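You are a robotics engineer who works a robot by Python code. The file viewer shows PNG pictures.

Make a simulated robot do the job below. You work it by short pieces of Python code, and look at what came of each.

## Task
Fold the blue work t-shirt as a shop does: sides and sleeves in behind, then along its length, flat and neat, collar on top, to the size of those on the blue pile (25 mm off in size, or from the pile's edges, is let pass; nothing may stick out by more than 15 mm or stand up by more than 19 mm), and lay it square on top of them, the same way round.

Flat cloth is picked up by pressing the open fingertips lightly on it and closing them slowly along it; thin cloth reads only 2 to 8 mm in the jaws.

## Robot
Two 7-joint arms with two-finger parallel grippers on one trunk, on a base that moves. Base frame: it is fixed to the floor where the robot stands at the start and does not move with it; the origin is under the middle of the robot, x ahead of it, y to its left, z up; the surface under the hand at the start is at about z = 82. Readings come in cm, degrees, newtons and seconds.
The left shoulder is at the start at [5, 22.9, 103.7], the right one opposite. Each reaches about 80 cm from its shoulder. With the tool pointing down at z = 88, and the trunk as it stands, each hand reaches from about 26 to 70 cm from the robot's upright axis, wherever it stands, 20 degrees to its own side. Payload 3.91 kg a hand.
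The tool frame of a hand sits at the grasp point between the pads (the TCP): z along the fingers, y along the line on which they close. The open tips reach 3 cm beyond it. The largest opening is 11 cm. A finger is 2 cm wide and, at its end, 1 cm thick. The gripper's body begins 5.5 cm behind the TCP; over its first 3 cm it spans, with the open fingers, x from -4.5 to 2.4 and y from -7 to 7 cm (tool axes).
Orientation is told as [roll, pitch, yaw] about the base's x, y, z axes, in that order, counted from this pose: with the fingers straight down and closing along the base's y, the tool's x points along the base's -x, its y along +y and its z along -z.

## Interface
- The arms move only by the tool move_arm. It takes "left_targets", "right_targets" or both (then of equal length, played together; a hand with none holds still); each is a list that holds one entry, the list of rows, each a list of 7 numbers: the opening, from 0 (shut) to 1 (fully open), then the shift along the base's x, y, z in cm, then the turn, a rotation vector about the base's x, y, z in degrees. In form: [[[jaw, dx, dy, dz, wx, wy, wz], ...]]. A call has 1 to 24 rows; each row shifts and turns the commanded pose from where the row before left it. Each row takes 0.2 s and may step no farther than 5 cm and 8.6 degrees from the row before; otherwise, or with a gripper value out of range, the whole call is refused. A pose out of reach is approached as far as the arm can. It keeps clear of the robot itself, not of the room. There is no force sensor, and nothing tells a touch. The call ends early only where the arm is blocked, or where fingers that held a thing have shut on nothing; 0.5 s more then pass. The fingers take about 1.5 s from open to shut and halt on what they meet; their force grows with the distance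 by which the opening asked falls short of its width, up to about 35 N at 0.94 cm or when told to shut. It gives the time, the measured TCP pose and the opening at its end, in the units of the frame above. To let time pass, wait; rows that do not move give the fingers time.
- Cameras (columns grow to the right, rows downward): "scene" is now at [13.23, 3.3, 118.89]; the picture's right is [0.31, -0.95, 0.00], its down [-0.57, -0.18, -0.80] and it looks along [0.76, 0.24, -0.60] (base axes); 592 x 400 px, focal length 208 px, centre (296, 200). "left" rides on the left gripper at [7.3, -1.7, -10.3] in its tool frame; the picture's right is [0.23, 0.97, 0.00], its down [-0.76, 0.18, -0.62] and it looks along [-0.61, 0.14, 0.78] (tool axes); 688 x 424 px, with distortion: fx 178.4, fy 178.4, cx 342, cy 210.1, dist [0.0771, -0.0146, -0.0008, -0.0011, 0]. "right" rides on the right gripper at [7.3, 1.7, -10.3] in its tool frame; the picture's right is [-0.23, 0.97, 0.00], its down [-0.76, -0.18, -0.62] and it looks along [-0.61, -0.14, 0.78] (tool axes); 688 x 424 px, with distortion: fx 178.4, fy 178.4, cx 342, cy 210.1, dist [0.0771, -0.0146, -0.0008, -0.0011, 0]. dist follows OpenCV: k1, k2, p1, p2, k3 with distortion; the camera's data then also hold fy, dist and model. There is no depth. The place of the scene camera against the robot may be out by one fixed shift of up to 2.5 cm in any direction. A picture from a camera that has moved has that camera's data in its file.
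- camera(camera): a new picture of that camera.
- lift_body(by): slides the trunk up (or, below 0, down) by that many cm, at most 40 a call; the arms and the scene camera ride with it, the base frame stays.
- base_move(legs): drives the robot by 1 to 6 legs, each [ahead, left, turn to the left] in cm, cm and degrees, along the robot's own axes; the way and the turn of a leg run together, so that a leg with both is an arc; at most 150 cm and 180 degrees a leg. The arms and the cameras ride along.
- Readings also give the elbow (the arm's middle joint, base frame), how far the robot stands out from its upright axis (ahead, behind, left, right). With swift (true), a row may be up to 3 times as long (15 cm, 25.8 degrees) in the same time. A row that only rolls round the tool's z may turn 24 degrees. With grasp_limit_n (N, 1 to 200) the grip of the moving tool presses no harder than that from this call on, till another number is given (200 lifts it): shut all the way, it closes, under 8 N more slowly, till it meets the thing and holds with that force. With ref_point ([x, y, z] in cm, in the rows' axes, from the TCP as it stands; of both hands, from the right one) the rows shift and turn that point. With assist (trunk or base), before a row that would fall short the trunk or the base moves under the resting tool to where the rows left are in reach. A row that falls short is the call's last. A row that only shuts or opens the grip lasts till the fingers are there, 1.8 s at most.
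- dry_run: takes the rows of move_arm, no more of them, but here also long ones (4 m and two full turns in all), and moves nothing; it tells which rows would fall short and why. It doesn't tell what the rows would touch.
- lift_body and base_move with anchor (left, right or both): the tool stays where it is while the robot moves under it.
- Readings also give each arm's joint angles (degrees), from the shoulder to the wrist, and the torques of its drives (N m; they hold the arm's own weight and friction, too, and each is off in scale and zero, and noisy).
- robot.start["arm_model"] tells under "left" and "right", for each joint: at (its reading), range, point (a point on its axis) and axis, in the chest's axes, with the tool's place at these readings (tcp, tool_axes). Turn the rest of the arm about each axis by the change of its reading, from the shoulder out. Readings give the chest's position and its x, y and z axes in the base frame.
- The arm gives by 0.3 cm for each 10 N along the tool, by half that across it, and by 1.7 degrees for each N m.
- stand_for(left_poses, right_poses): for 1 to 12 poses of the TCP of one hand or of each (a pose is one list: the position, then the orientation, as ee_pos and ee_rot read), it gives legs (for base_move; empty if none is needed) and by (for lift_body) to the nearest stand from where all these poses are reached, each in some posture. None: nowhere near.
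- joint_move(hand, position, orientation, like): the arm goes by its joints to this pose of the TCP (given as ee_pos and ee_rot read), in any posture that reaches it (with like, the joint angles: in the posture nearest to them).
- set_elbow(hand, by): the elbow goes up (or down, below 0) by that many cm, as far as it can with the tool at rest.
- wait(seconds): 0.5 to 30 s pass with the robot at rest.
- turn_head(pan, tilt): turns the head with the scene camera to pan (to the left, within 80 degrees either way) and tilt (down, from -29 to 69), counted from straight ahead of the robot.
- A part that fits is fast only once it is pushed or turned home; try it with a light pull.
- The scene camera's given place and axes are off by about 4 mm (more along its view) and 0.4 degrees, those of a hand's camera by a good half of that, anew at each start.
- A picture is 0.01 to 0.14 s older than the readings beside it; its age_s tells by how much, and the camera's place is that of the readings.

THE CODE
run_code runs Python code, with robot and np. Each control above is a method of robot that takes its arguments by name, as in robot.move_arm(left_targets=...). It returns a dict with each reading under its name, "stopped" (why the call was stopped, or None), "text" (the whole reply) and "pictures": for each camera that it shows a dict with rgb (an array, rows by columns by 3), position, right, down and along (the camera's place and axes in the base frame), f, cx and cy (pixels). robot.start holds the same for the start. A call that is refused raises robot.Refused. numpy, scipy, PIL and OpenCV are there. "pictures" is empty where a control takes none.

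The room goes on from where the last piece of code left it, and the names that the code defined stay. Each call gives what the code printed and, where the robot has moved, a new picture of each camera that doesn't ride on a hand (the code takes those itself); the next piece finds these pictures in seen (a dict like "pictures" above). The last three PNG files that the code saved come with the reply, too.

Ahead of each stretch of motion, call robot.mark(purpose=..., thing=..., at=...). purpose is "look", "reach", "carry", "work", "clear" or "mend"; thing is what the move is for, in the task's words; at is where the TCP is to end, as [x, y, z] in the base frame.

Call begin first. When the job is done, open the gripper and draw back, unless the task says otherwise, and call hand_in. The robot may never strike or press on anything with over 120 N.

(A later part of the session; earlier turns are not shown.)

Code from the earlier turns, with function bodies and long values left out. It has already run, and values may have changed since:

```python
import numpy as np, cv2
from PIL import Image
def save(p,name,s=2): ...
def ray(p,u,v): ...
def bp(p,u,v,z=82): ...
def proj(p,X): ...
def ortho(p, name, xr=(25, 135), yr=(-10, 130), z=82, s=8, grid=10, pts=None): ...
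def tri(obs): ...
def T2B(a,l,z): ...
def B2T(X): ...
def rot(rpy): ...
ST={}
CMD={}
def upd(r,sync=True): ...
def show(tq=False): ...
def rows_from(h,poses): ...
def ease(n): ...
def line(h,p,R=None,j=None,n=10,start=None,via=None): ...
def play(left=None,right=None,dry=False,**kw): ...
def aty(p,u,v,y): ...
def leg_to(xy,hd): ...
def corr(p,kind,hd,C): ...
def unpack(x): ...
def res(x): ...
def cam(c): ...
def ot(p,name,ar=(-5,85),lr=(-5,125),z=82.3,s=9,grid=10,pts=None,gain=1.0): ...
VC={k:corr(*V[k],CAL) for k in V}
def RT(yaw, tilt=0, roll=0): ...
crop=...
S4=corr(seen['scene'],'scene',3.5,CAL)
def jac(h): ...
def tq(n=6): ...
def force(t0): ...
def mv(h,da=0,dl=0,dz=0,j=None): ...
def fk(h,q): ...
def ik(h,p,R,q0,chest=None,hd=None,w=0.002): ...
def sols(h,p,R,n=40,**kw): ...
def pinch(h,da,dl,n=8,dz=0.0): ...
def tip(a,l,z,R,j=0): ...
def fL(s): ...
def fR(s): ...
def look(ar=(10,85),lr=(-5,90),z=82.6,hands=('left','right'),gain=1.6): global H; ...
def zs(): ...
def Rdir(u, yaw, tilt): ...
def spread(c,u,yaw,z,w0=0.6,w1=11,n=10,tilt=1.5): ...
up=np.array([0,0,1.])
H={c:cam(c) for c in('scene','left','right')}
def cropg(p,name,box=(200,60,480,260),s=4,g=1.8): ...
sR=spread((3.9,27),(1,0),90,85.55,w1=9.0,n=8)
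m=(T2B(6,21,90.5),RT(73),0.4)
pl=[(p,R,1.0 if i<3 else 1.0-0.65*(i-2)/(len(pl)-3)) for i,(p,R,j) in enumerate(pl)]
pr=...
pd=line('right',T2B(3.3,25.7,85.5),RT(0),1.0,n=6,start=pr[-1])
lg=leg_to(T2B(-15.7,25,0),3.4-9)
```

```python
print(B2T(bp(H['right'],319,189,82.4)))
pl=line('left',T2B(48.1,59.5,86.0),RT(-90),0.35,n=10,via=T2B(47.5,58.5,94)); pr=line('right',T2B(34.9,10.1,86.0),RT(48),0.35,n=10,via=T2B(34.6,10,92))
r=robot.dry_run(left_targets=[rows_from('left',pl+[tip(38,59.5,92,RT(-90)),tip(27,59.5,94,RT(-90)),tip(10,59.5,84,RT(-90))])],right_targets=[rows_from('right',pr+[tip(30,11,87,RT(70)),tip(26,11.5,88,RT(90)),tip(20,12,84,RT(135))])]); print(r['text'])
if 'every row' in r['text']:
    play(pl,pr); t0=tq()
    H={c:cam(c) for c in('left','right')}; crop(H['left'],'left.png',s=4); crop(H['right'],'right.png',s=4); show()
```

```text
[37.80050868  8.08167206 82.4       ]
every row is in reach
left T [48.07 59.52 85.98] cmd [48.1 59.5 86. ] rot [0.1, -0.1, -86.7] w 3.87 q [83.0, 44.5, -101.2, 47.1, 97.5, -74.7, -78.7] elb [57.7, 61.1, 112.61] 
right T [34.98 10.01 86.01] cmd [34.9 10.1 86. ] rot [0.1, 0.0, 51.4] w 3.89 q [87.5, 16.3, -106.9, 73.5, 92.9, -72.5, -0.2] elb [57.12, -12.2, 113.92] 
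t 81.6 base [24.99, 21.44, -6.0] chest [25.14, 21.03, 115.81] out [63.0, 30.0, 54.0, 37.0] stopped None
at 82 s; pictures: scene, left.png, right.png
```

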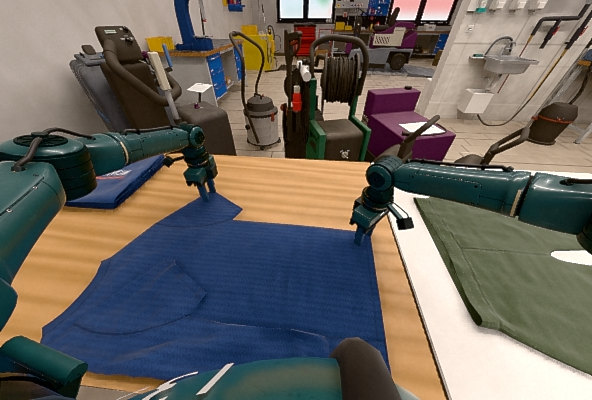

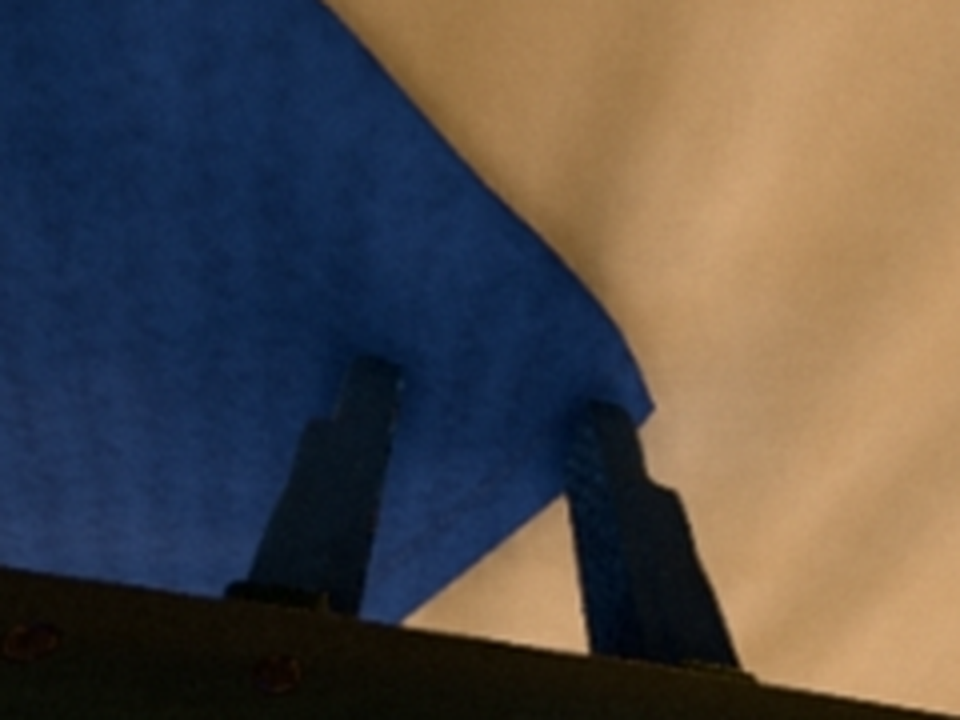

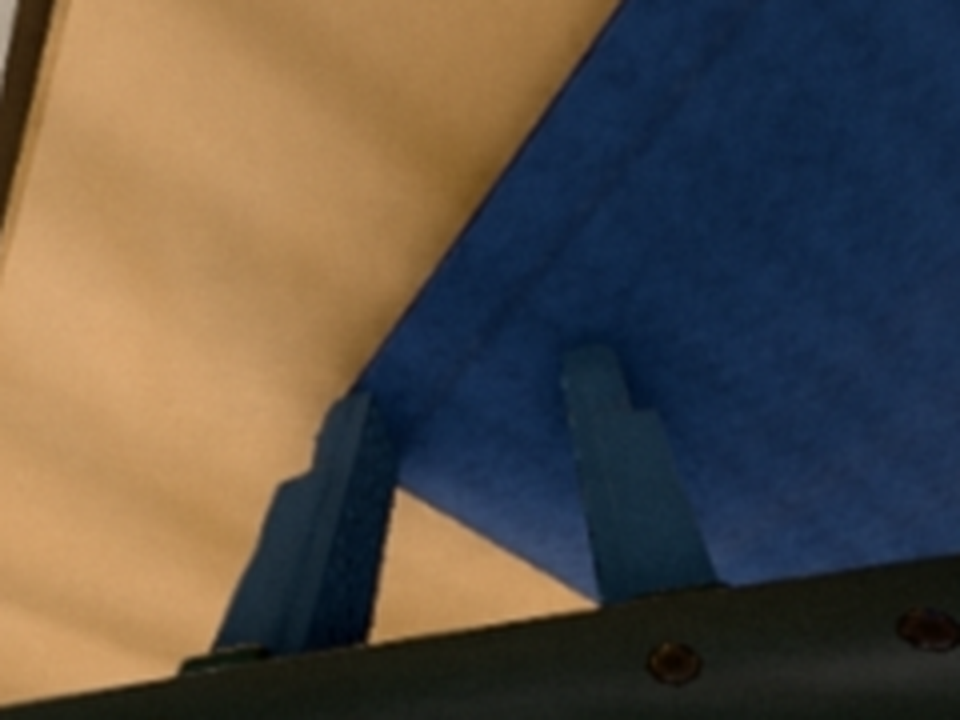

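```python
play([mv('left',0,0.4,-0.35),mv('left',0,0.5,-0.75)],[mv('right',-0.15,0.35,-0.35),mv('right',-0.2,0.45,-0.75)]); print(zs(),force(t0))
e=[ST[h+'_ee_pos'][2]-CMD[h][0][2] for h in('left','right')]
if min(e)>0.12:
    play(pinch('left',-1.7,0,n=7),pinch('right',-1.25,1.15,n=7)); show()
H={c:cam(c) for c in('left','right')}; crop(H['left'],'left.png',s=4); crop(H['right'],'right.png',s=4)
```

```text
[(85.65, 85.25), (85.55, 85.25)] {'left': array([ 0.4, -1.1,  5.7]), 'right': array([3. , 1.3, 3.4])}
left T [46.53 59.94 85.68] cmd [46.4  60.   85.25] rot [0.6, -0.2, -86.6] w 0.34 q [82.5, 48.6, -101.0, 53.8, 96.1, -73.0, -76.0] elb [56.29, 62.9, 112.89] 
right T [33.48 11.68 85.55] cmd [33.45 11.7  85.25] rot [-0.5, -0.3, 51.6] w 0.18 q [87.5, 15.4, -108.3, 77.0, 91.5, -70.8, 4.2] elb [57.21, -11.8, 114.2] 
t 84.1 base [24.99, 21.44, -6.0] chest [25.06, 20.98, 116.13] out [61.0, 30.0, 54.0, 36.0] stopped None
at 84 s; pictures: scene, left.png, right.png
```

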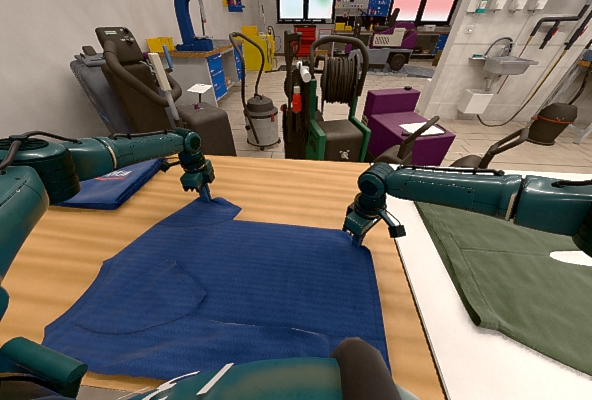

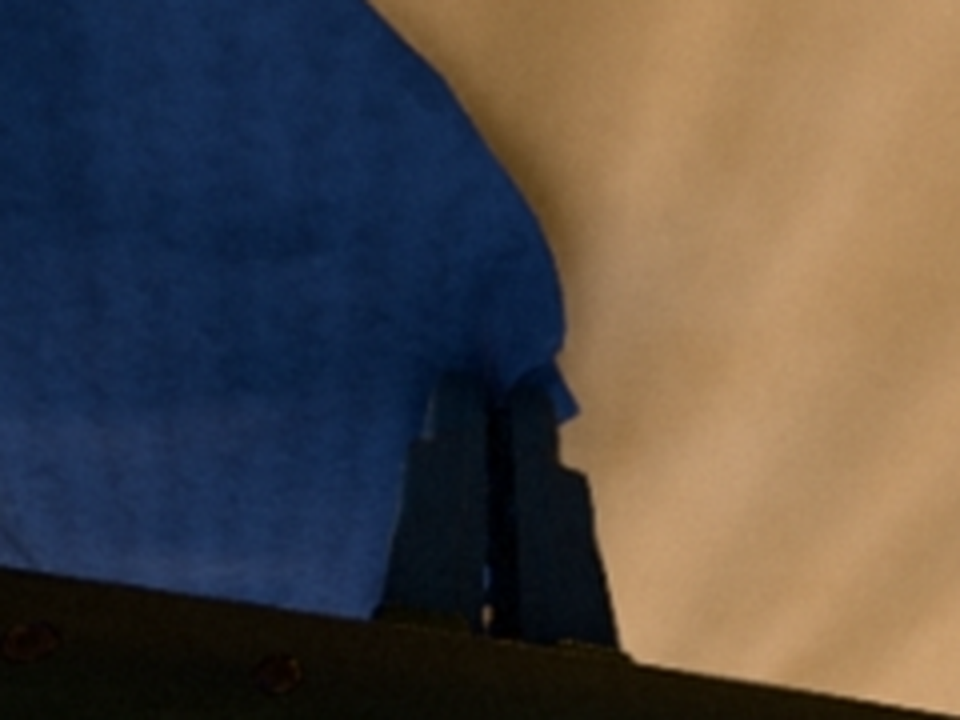

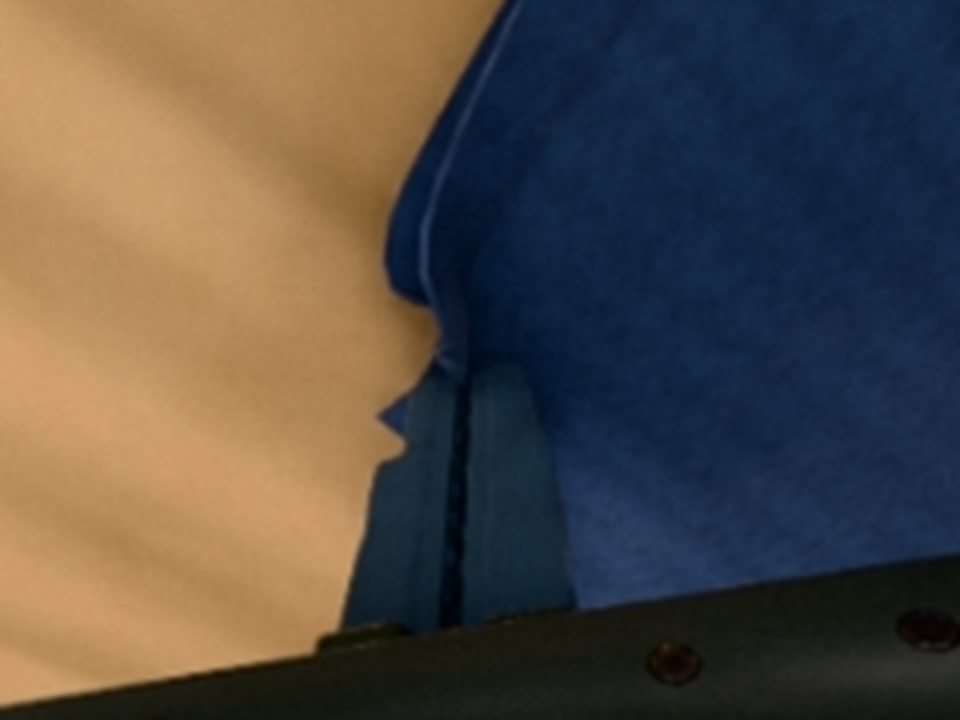

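```python
def gL(s):
    ph=np.pi*s; return tip(29.1+17.3*np.cos(ph),60.0,82.6+11.3*np.sin(ph)**0.9+1.7*s,RT(-90))
def gR(s):
    ph=np.pi*s; return tip(27.2+6.25*np.cos(ph),11.7+0.3*s,82.5+4.9*np.sin(ph)**0.9+1.3*s,RT(48+85*s))
robot.mark(purpose="work",thing="fold the far side and sleeve of the blue work t-shirt in",at=list(gL(1)[0]))
ss=np.clip(ease(24),0,1)
pl=[gL(s) for s in ss]; pr=[gR(s) for s in ss]
if 'every row' in play(pl,pr,dry=True)['text']:
    play(pl,pr); show(); look(ar=(-8,45),z=82.7)
```

```text
every row is in reach
left T [11.76 60.01 87.32] cmd [11.8 60.  87.3] rot [-0.1, -0.2, -86.7] w 0.34 q [90.3, 110.0, -114.1, 139.9, 71.5, -75.0, -48.4] elb [26.69, 73.81, 114.69] 
right T [20.97 11.95 86.86] cmd [20.95 12.   86.8 ] rot [0.0, 0.2, 136.4] w 0.16 q [92.2, 26.4, -110.9, 110.4, 84.5, -70.8, -57.7] elb [54.89, -17.31, 115.9] 
t 89.4 base [24.99, 21.44, -6.0] chest [25.13, 21.02, 115.55] out [45.0, 30.0, 59.0, 41.0] stopped None
at 89 s; pictures: scene, a.png, left.png, right.png
```

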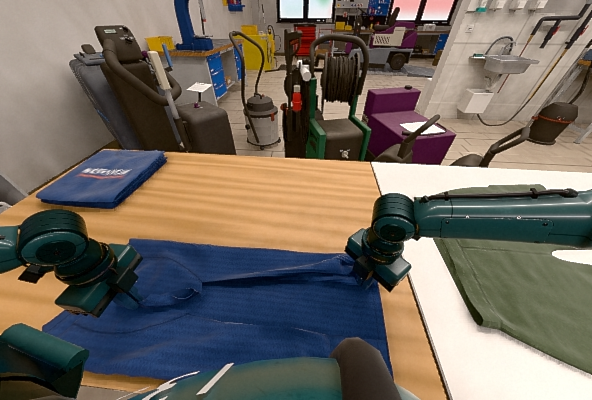

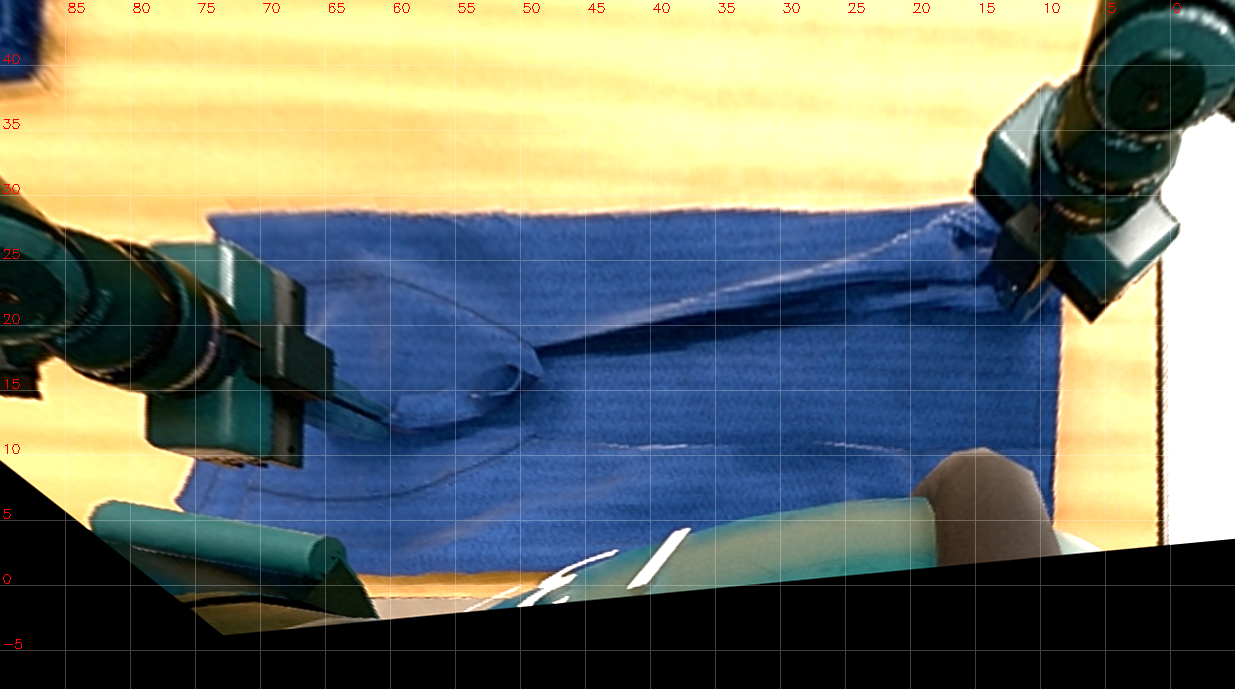

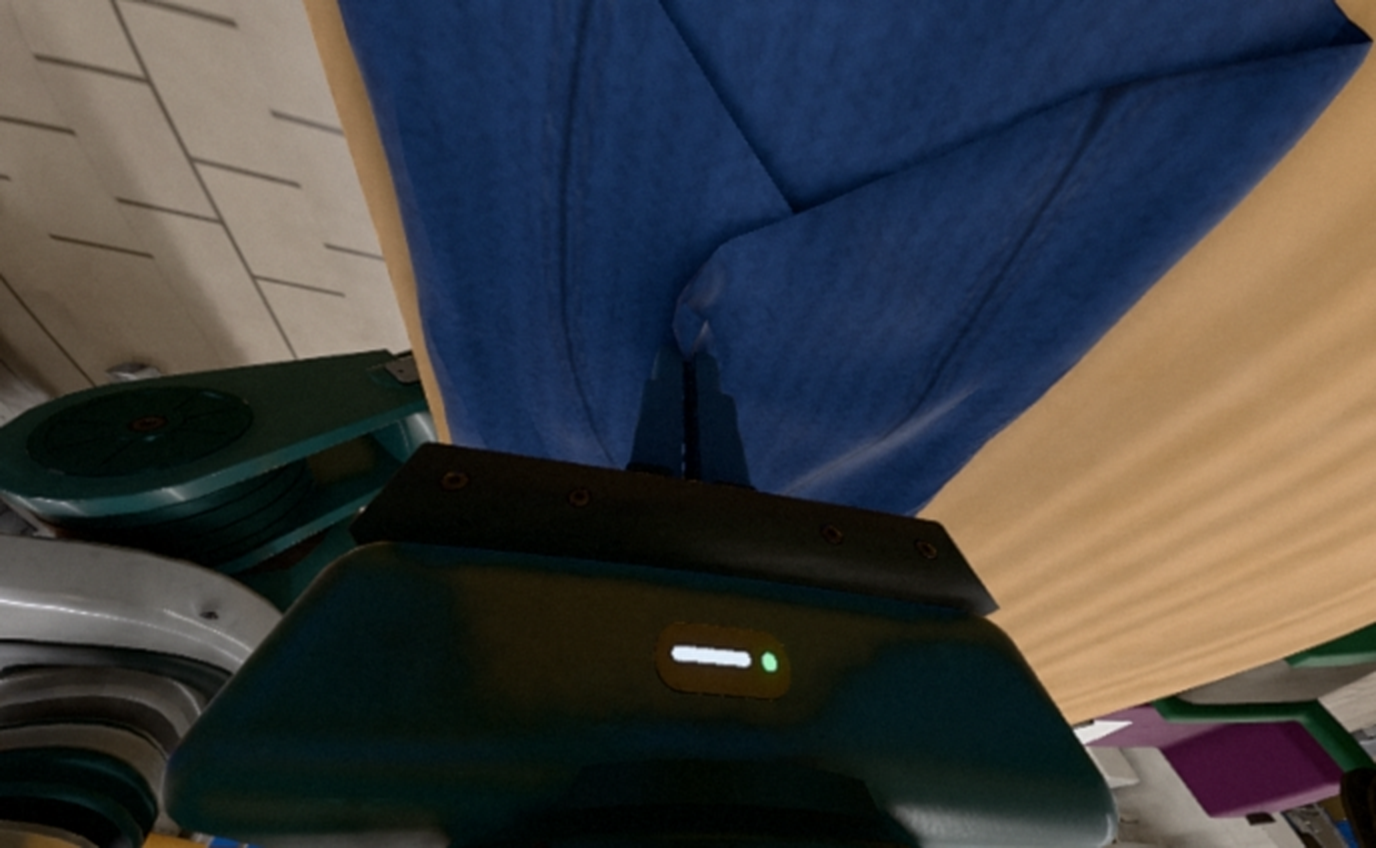

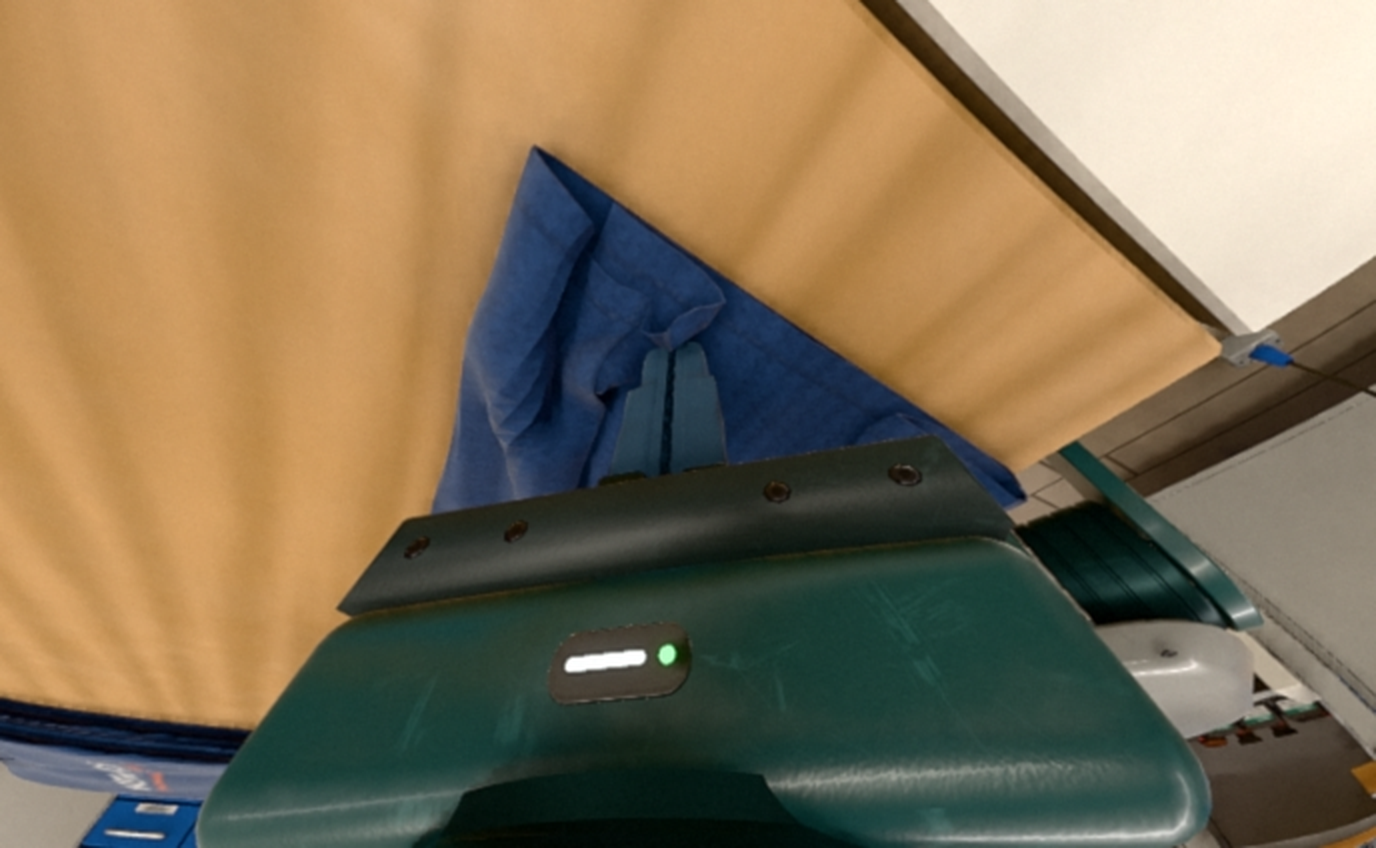

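```python
print([B2T(bp(H['right'],u/2,v/2,83)).round(1) for u,v in[(535,146),(610,203),(722,300),(1025,500)]], B2T(bp(H['left'],1371/2,41/2,83)).round(1))
e1=tip(9.5,60.3,84.3,RT(-90)); e2=tip(19.2,11.2,85.0,RT(133))
play(line('left',e1[0],e1[1],n=6),line('right',e2[0],e2[1],n=6,via=e2[0]+[1,0,1])); show(); look(ar=(-8,45),z=83,hands=())
cropg(H['right'],'right.png',(170,30,480,260),4,1.5); cropg(H['scene'],'scene.png',(90,200,420,350),4,1.6)
```

```text
[array([28. ,  7.7, 83. ]), array([25.4,  7.9, 83. ]), array([20.4,  8.7, 83. ]), array([-1., 10., 83.])] [28.  73.4 83. ]
left T [ 9.54 60.33 87.31] cmd [ 9.5 60.3 87.3] rot [-0.1, -0.1, -86.7] w 0.34 q [88.2, 114.9, -113.9, 142.8, 69.8, -74.3, -50.2] elb [24.09, 73.21, 115.1] 
right T [19.21 11.19 87.99] cmd [19.2 11.2 88. ] rot [0.0, 0.2, 136.3] w 0.16 q [93.6, 29.2, -110.5, 115.4, 84.4, -71.8, -55.6] elb [54.2, -18.6, 116.6] 
t 91.7 base [24.99, 21.44, -6.0] chest [25.14, 21.02, 115.55] out [44.0, 30.0, 58.0, 43.0] stopped None
at 92 s; pictures: scene, a.png, right.png, scene.png
```

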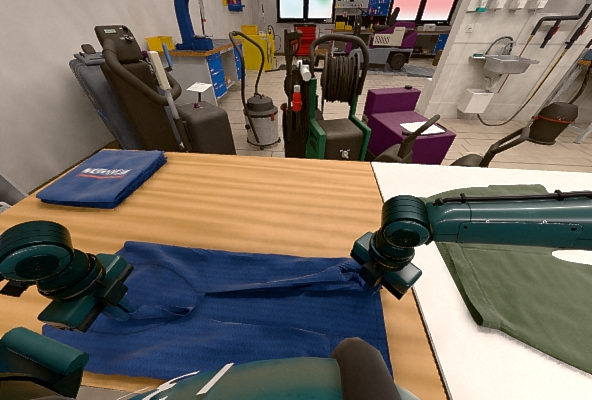

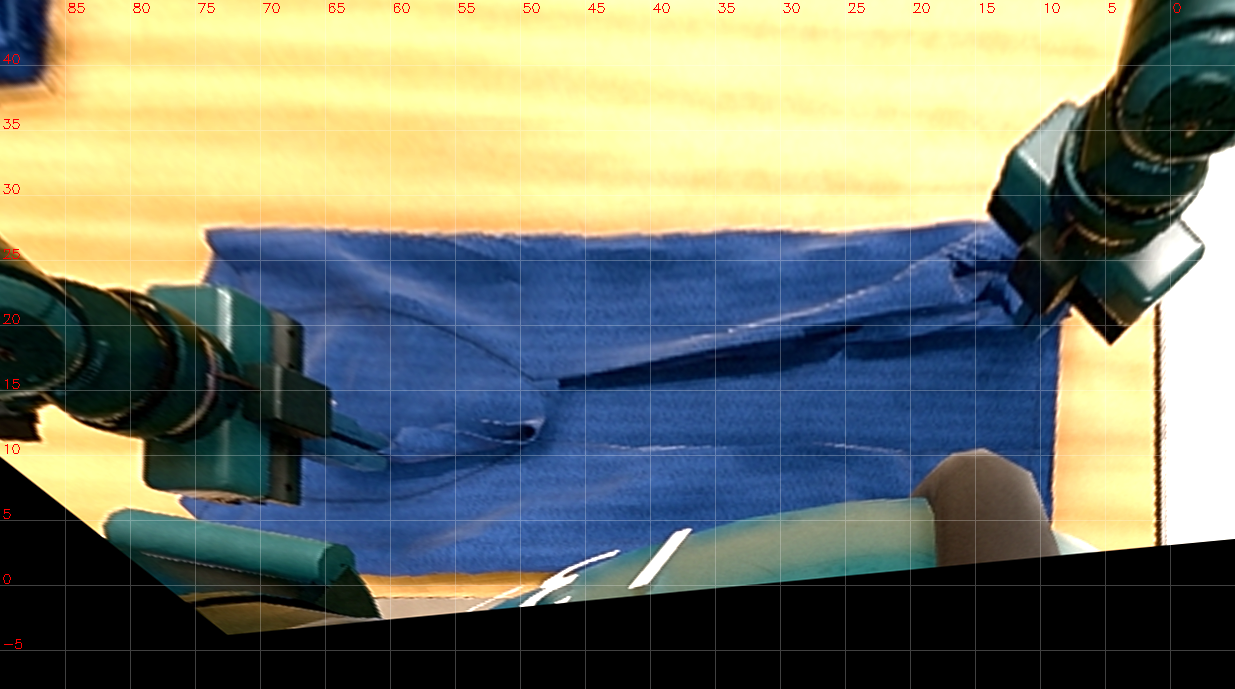

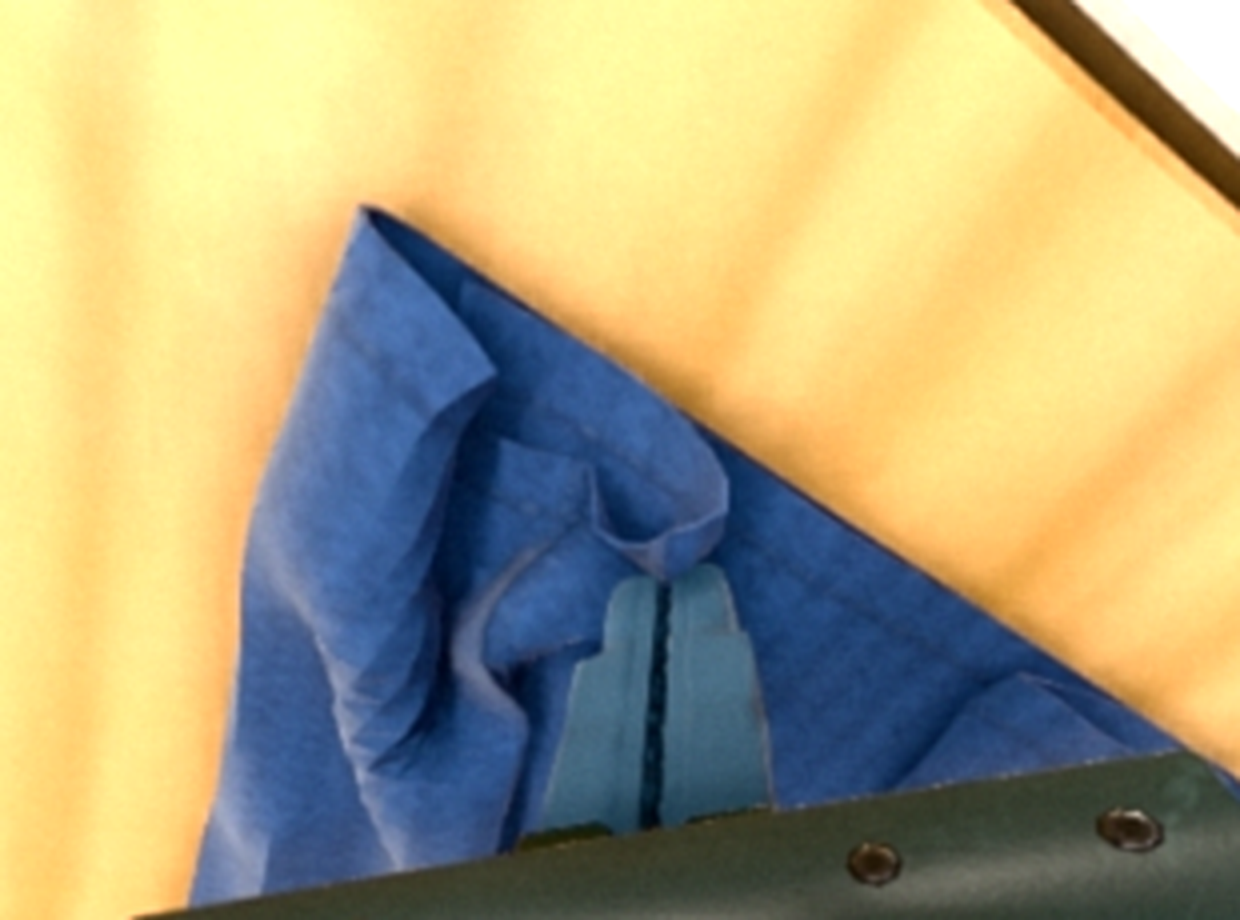

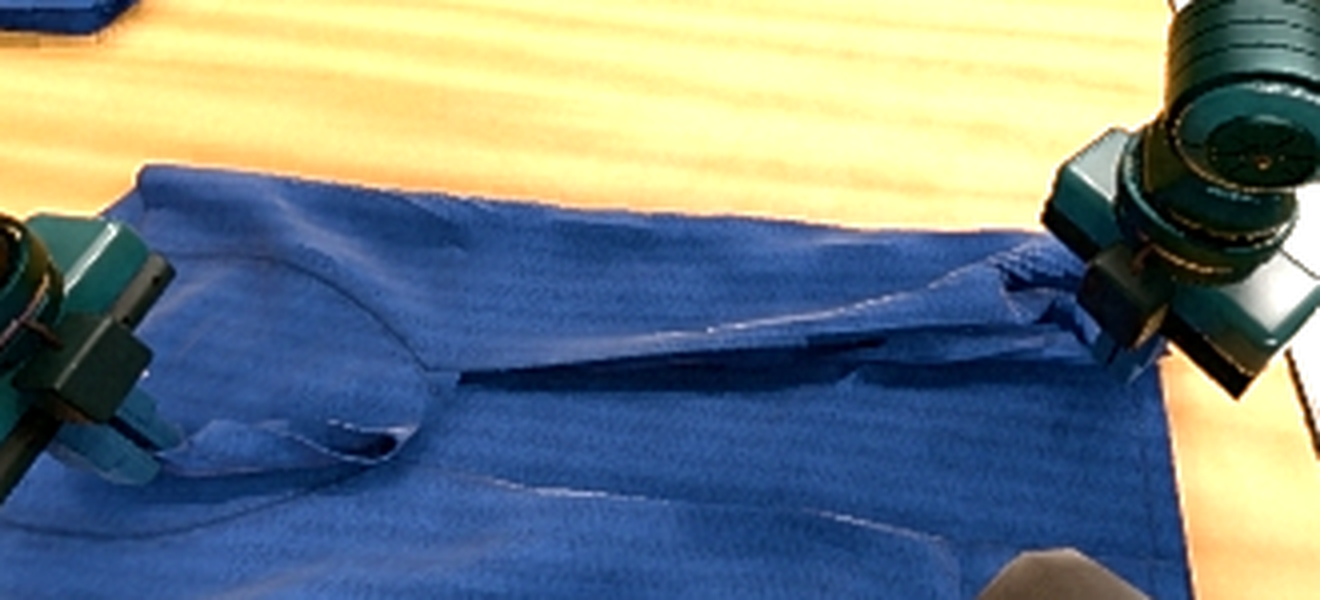

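```python
e2=tip(14.0,11.4,84.8,RT(110))
play(None,line('right',e2[0],e2[1],n=8,via=e2[0]+[2.5,0,1.5])); show(); look(ar=(-8,45),z=83,hands=())
cropg(H['right'],'right.png',(140,30,480,260),4,1.5); cropg(H['scene'],'scene.png',(90,200,420,350),4,1.6)
```

```text
left T [ 9.54 60.33 87.31] cmd [ 9.5 60.3 87.3] rot [-0.1, -0.1, -86.7] w 0.34 q [90.4, 115.1, -116.2, 142.6, 69.0, -74.8, -50.4] elb [24.02, 73.21, 114.89] 
right T [14.01 11.42 87.87] cmd [14.  11.4 87.8] rot [0.0, 0.0, 113.6] w 0.16 q [92.3, 31.2, -111.4, 125.8, 79.5, -72.5, -23.6] elb [53.58, -19.52, 116.21] 
t 94.0 base [24.99, 21.44, -6.0] chest [25.13, 21.04, 115.85] out [39.0, 30.0, 58.0, 44.0] stopped None
at 94 s; pictures: scene, a.png, right.png, scene.png
```

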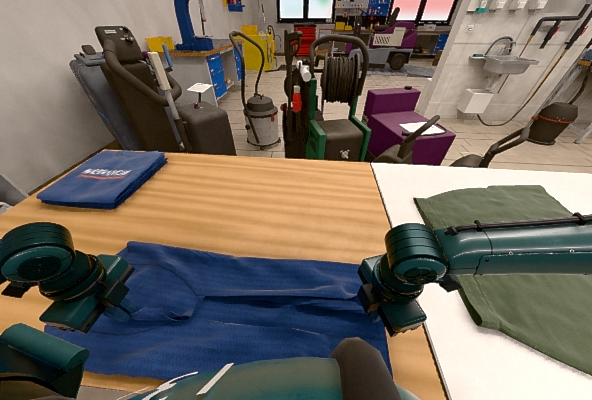

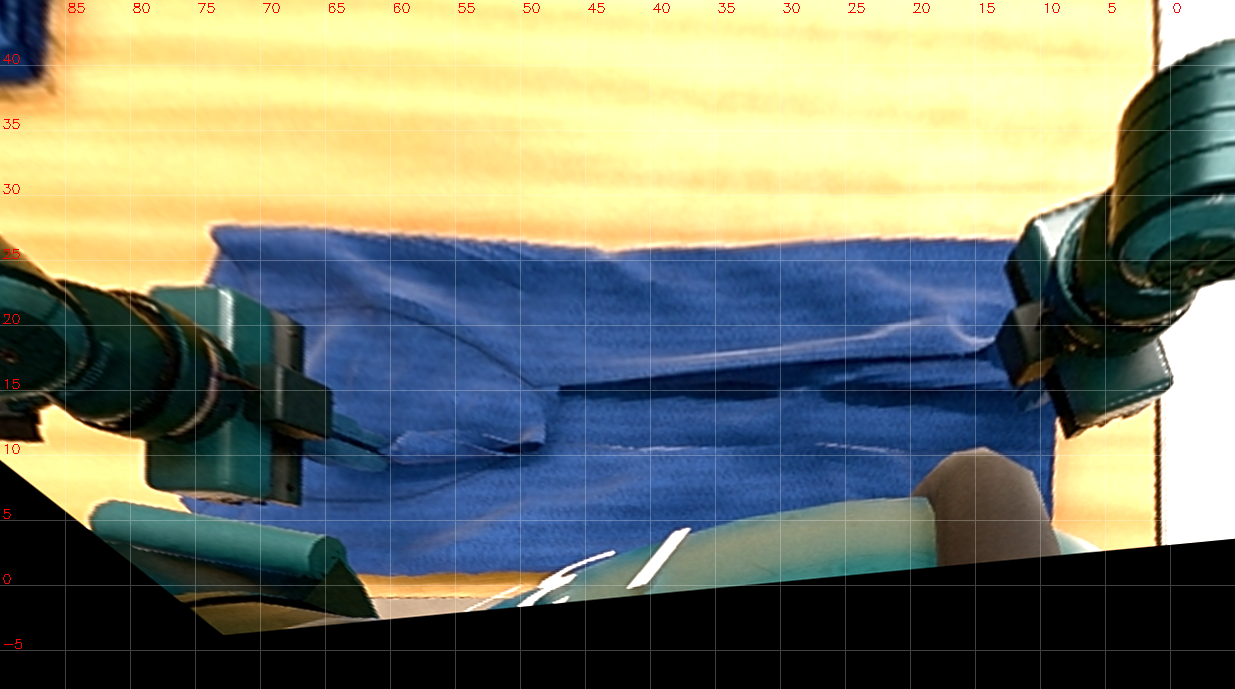

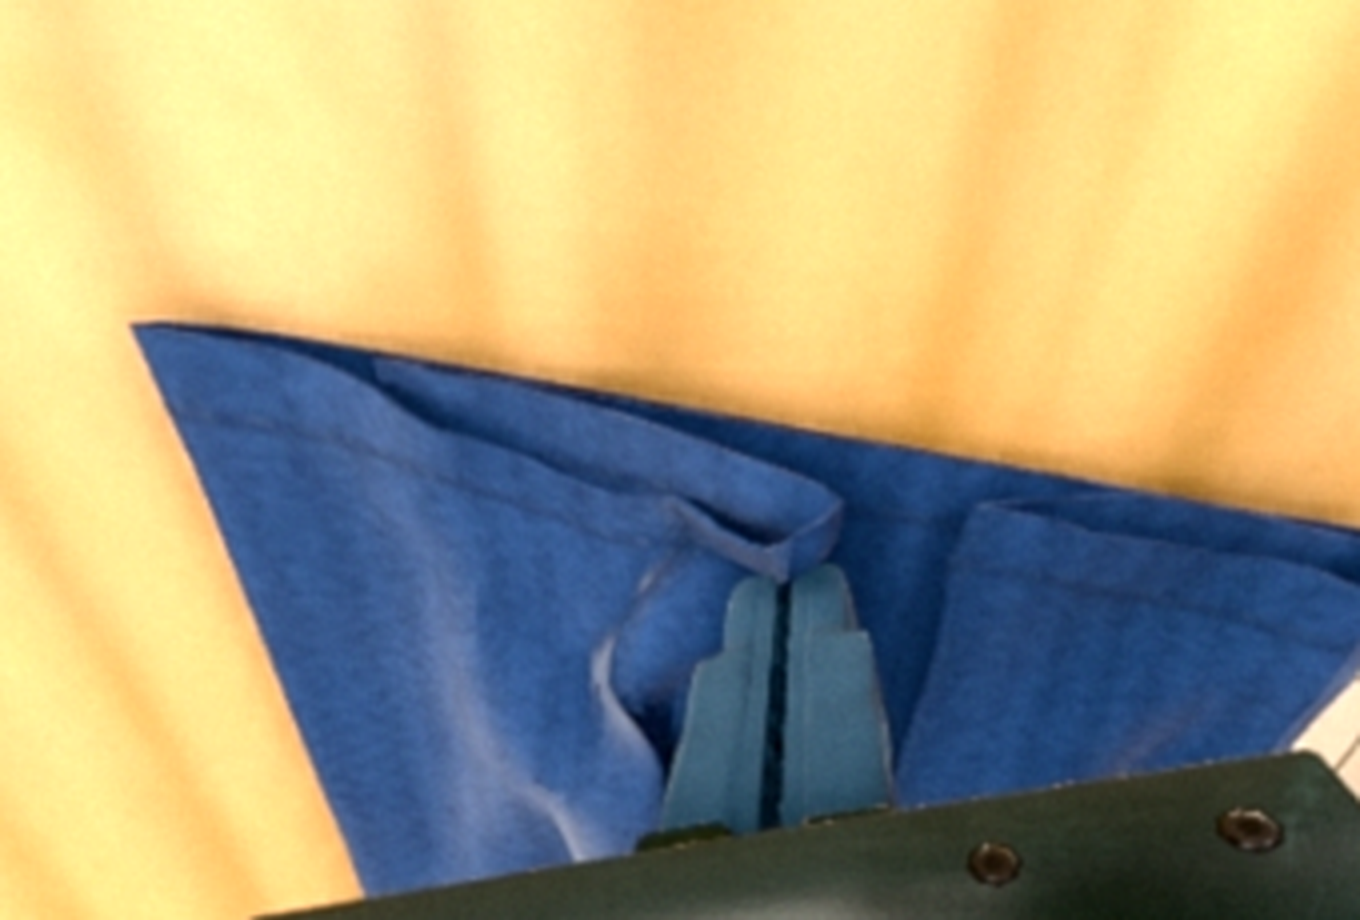

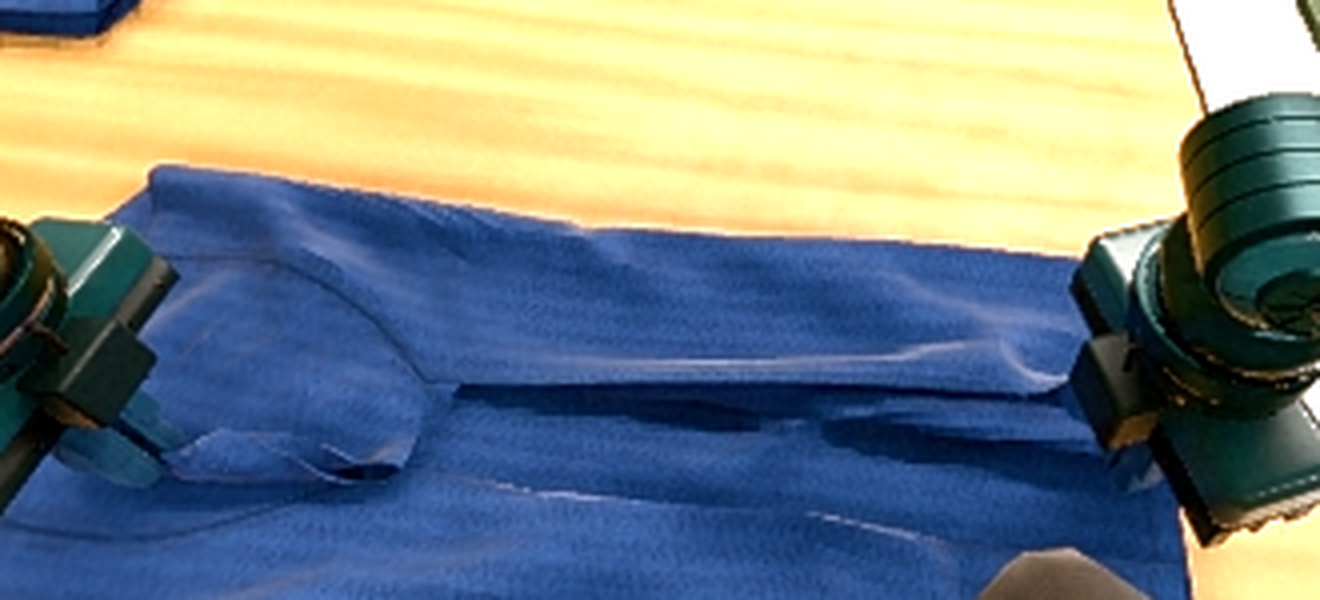

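```python
robot.mark(purpose="clear",thing="far side of the blue work t-shirt",at=list(T2B(15,62,93)))
pl=[mv('left',0,0,0,0.08),mv('left',-0.3,0,0,0.18),mv('left',-0.7,0,0.2,0.25),mv('left',-0.7,0,1.2,0.27)]
pr=[mv('right',0,0.3,-0.7,0.0),mv('right',-0.2,0.3,-0.8,0.1),mv('right',-0.7,0.3,-0.7,0.22),mv('right',-0.9,0.3,0.5,0.27)]
pl+=line('left',T2B(15,62,93),RT(-90),0.2,n=5,start=pl[-1],via=T2B(10.5,61.5,92)); pr+=line('right',T2B(17,10,94),RT(90),0.2,n=5,start=pr[-1],via=T2B(13,11.5,93))
if 'every row' in play(pl,pr,dry=True)['text']:
    play(pl,pr); show(); look(ar=(-8,45),z=83,hands=())
    ot(H['left'],'b.png',ar=(-3,32),lr=(38,82),z=83.2,s=24,grid=5,gain=1.8)
    ot(H['right'],'c.png',ar=(-3,32),lr=(2,40),z=83.2,s=24,grid=5,gain=1.8)
```

```text
left hand would fall short: row 4 (row 4: joint 4 at its end (1 is at the shoulder); short by 0.7 cm and 0.0 degrees; another posture of the arm reaches the last pose; with assist the robot looks for a place from which the rows are in reach)
at 94 s; pictures: scene
```

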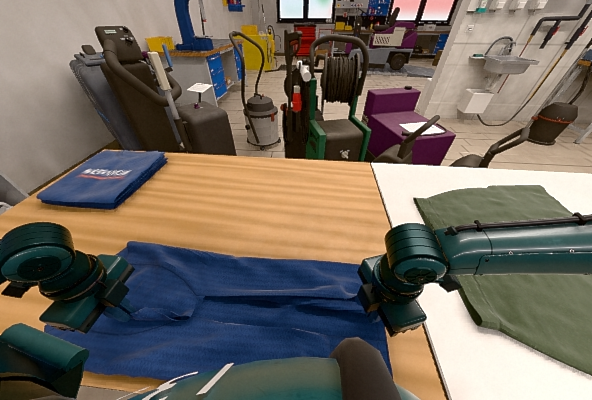

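```python
pl=[mv('left',0,0,0,0.08),mv('left',-0.1,0.1,0,0.18),mv('left',-0.2,0.3,0.1,0.27),mv('left',0,1.2,1.2,0.3)]
pl+=line('left',T2B(15,63.5,93),RT(-90),0.2,n=5,start=pl[-1],via=T2B(10.5,63.5,91.5))
if 'every row' in play(pl,pr,dry=True)['text']:
    play(pl,pr); show(); look(ar=(-8,45),z=83,hands=())
    ot(H['left'],'b.png',ar=(-3,32),lr=(38,82),z=83.2,s=24,grid=5,gain=1.8)
    ot(H['right'],'c.png',ar=(-3,32),lr=(2,40),z=83.2,s=24,grid=5,gain=1.8)
```

```text
every row is in reach
left T [15.   63.49 93.03] cmd [15.  63.5 93. ] rot [-0.1, -0.3, -86.7] w 2.18 q [94.7, 111.0, -102.4, 133.2, 83.6, -85.3, -58.2] elb [26.29, 73.69, 114.7] 
right T [17.01  9.99 94.05] cmd [17. 10. 94.] rot [0.0, -0.2, 93.6] w 2.3 q [98.7, 34.8, -104.9, 123.0, 90.7, -77.6, -12.3] elb [52.3, -20.99, 119.4] 
t 96.3 base [24.99, 21.44, -6.0] chest [25.12, 21.04, 115.88] out [41.0, 30.0, 59.0, 45.0] stopped None
at 96 s; pictures: scene, a.png, b.png, c.png
```

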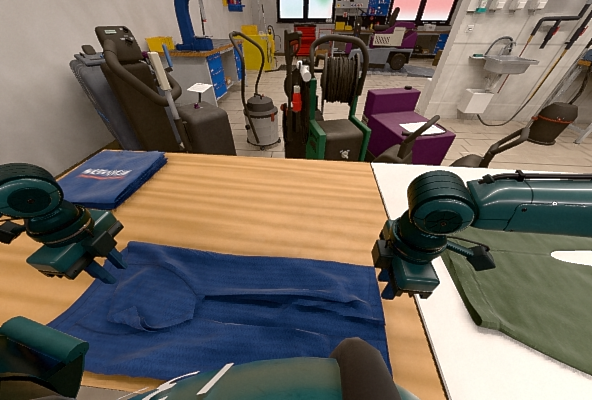

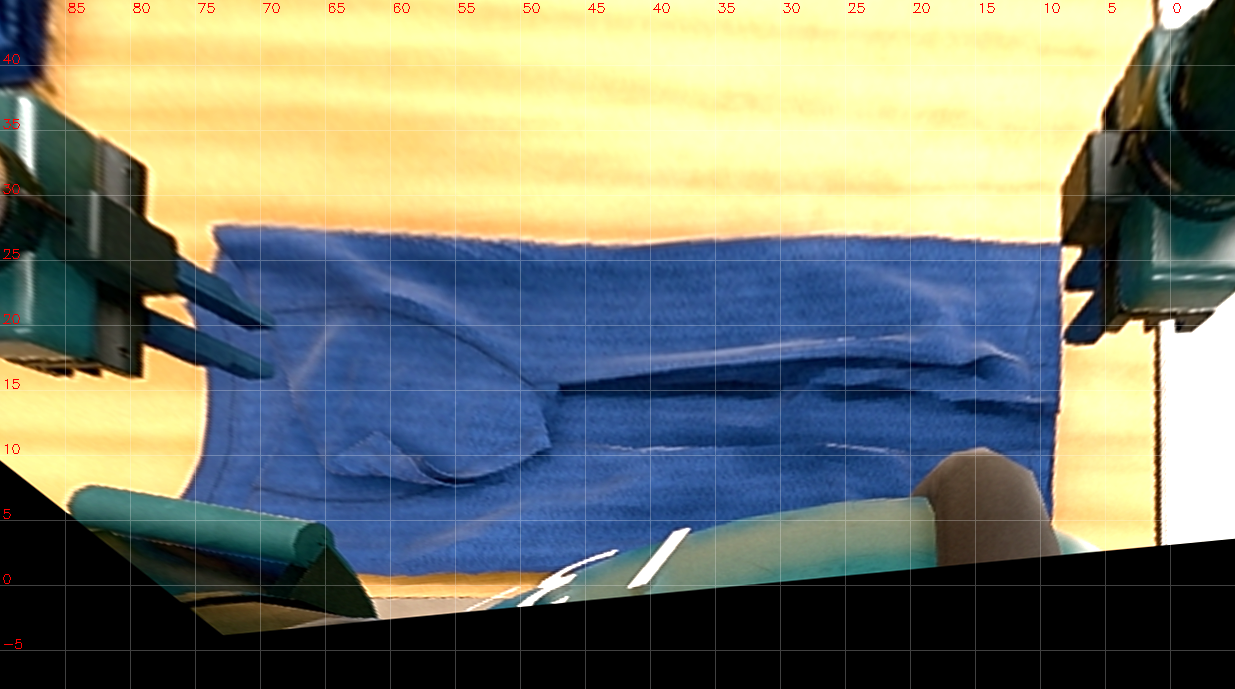

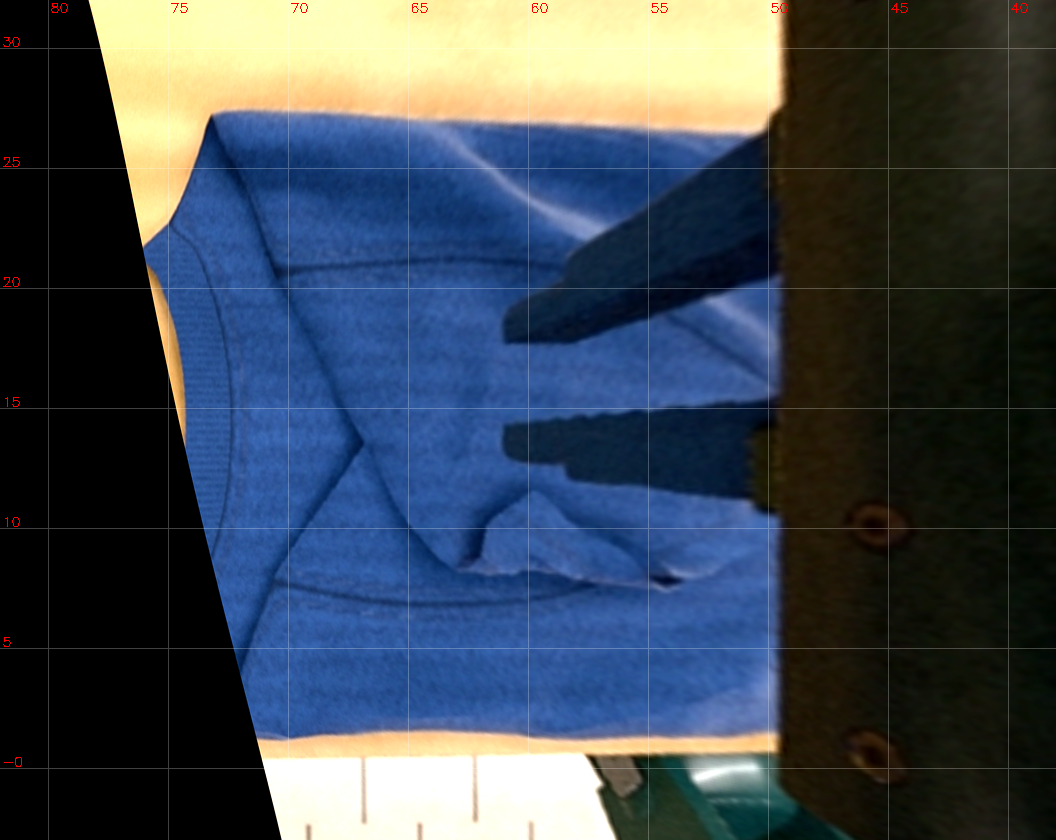

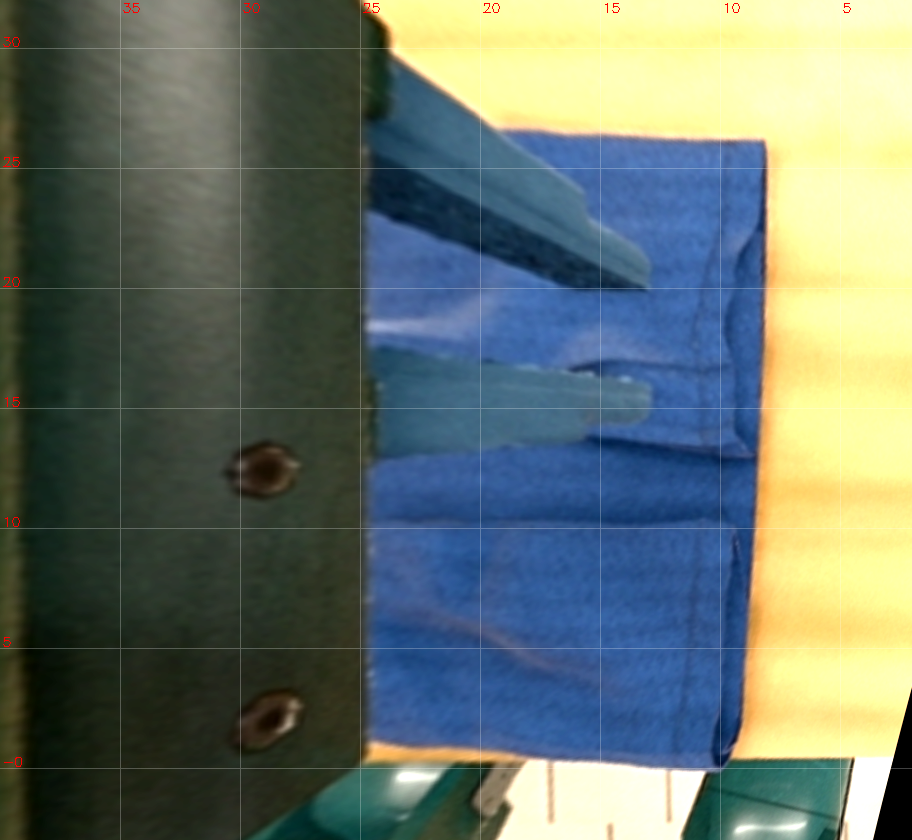

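```python
S5=H['scene']
def zoom(p,X,half=(55,35),s=8,g=1.5):
    u,v=proj(p,X); u,v=int(u),int(v); x0,y0=u-half[0],v-half[1]
    im=Image.fromarray(np.clip(p['rgb']*float(g),0,255).astype(np.uint8)).crop((x0,y0,x0+2*half[0],y0+2*half[1])).resize((2*half[0]*s,2*half[1]*s),Image.BICUBIC)
    im=np.array(im)
    for U in range((x0//10+1)*10,x0+2*half[0],10): cv2.putText(im,str(U),((U-x0)*s,12),0,0.4,(255,255,0),1); im[:18,(U-x0)*s]=255
    for W in range((y0//10+1)*10,y0+2*half[1],10): cv2.putText(im,str(W),(2,(W-y0)*s),0,0.4,(255,255,0),1); im[(W-y0)*s,:30]=255
    return im,x0,y0
def wire(im,p,x0,y0,s,pts,col):
    u,v=proj(p,np.array([T2B(*q) for q in pts])); cv2.polylines(im,[np.stack([(u-x0)*s,(v-y0)*s],1).round().astype(np.int32)],True,col,1)
ims=[]
for p in(VC['s2'],S4,S5):
    im,x0,y0=zoom(p,T2B(53,100,84),(70,36),9)
    for z,col in((82,(255,0,0)),(85.7,(0,255,0))): wire(im,p,x0,y0,9,[(39.5,87.2,z),(70,87.2,z),(70,113.5,z),(39.5,113.5,z)],col)
    ims.append(im)
for i,im in enumerate(ims): Image.fromarray(im).save('p%d.png'%i)
```

```text
at 96 s; pictures: p0.png, p1.png, p2.png
```

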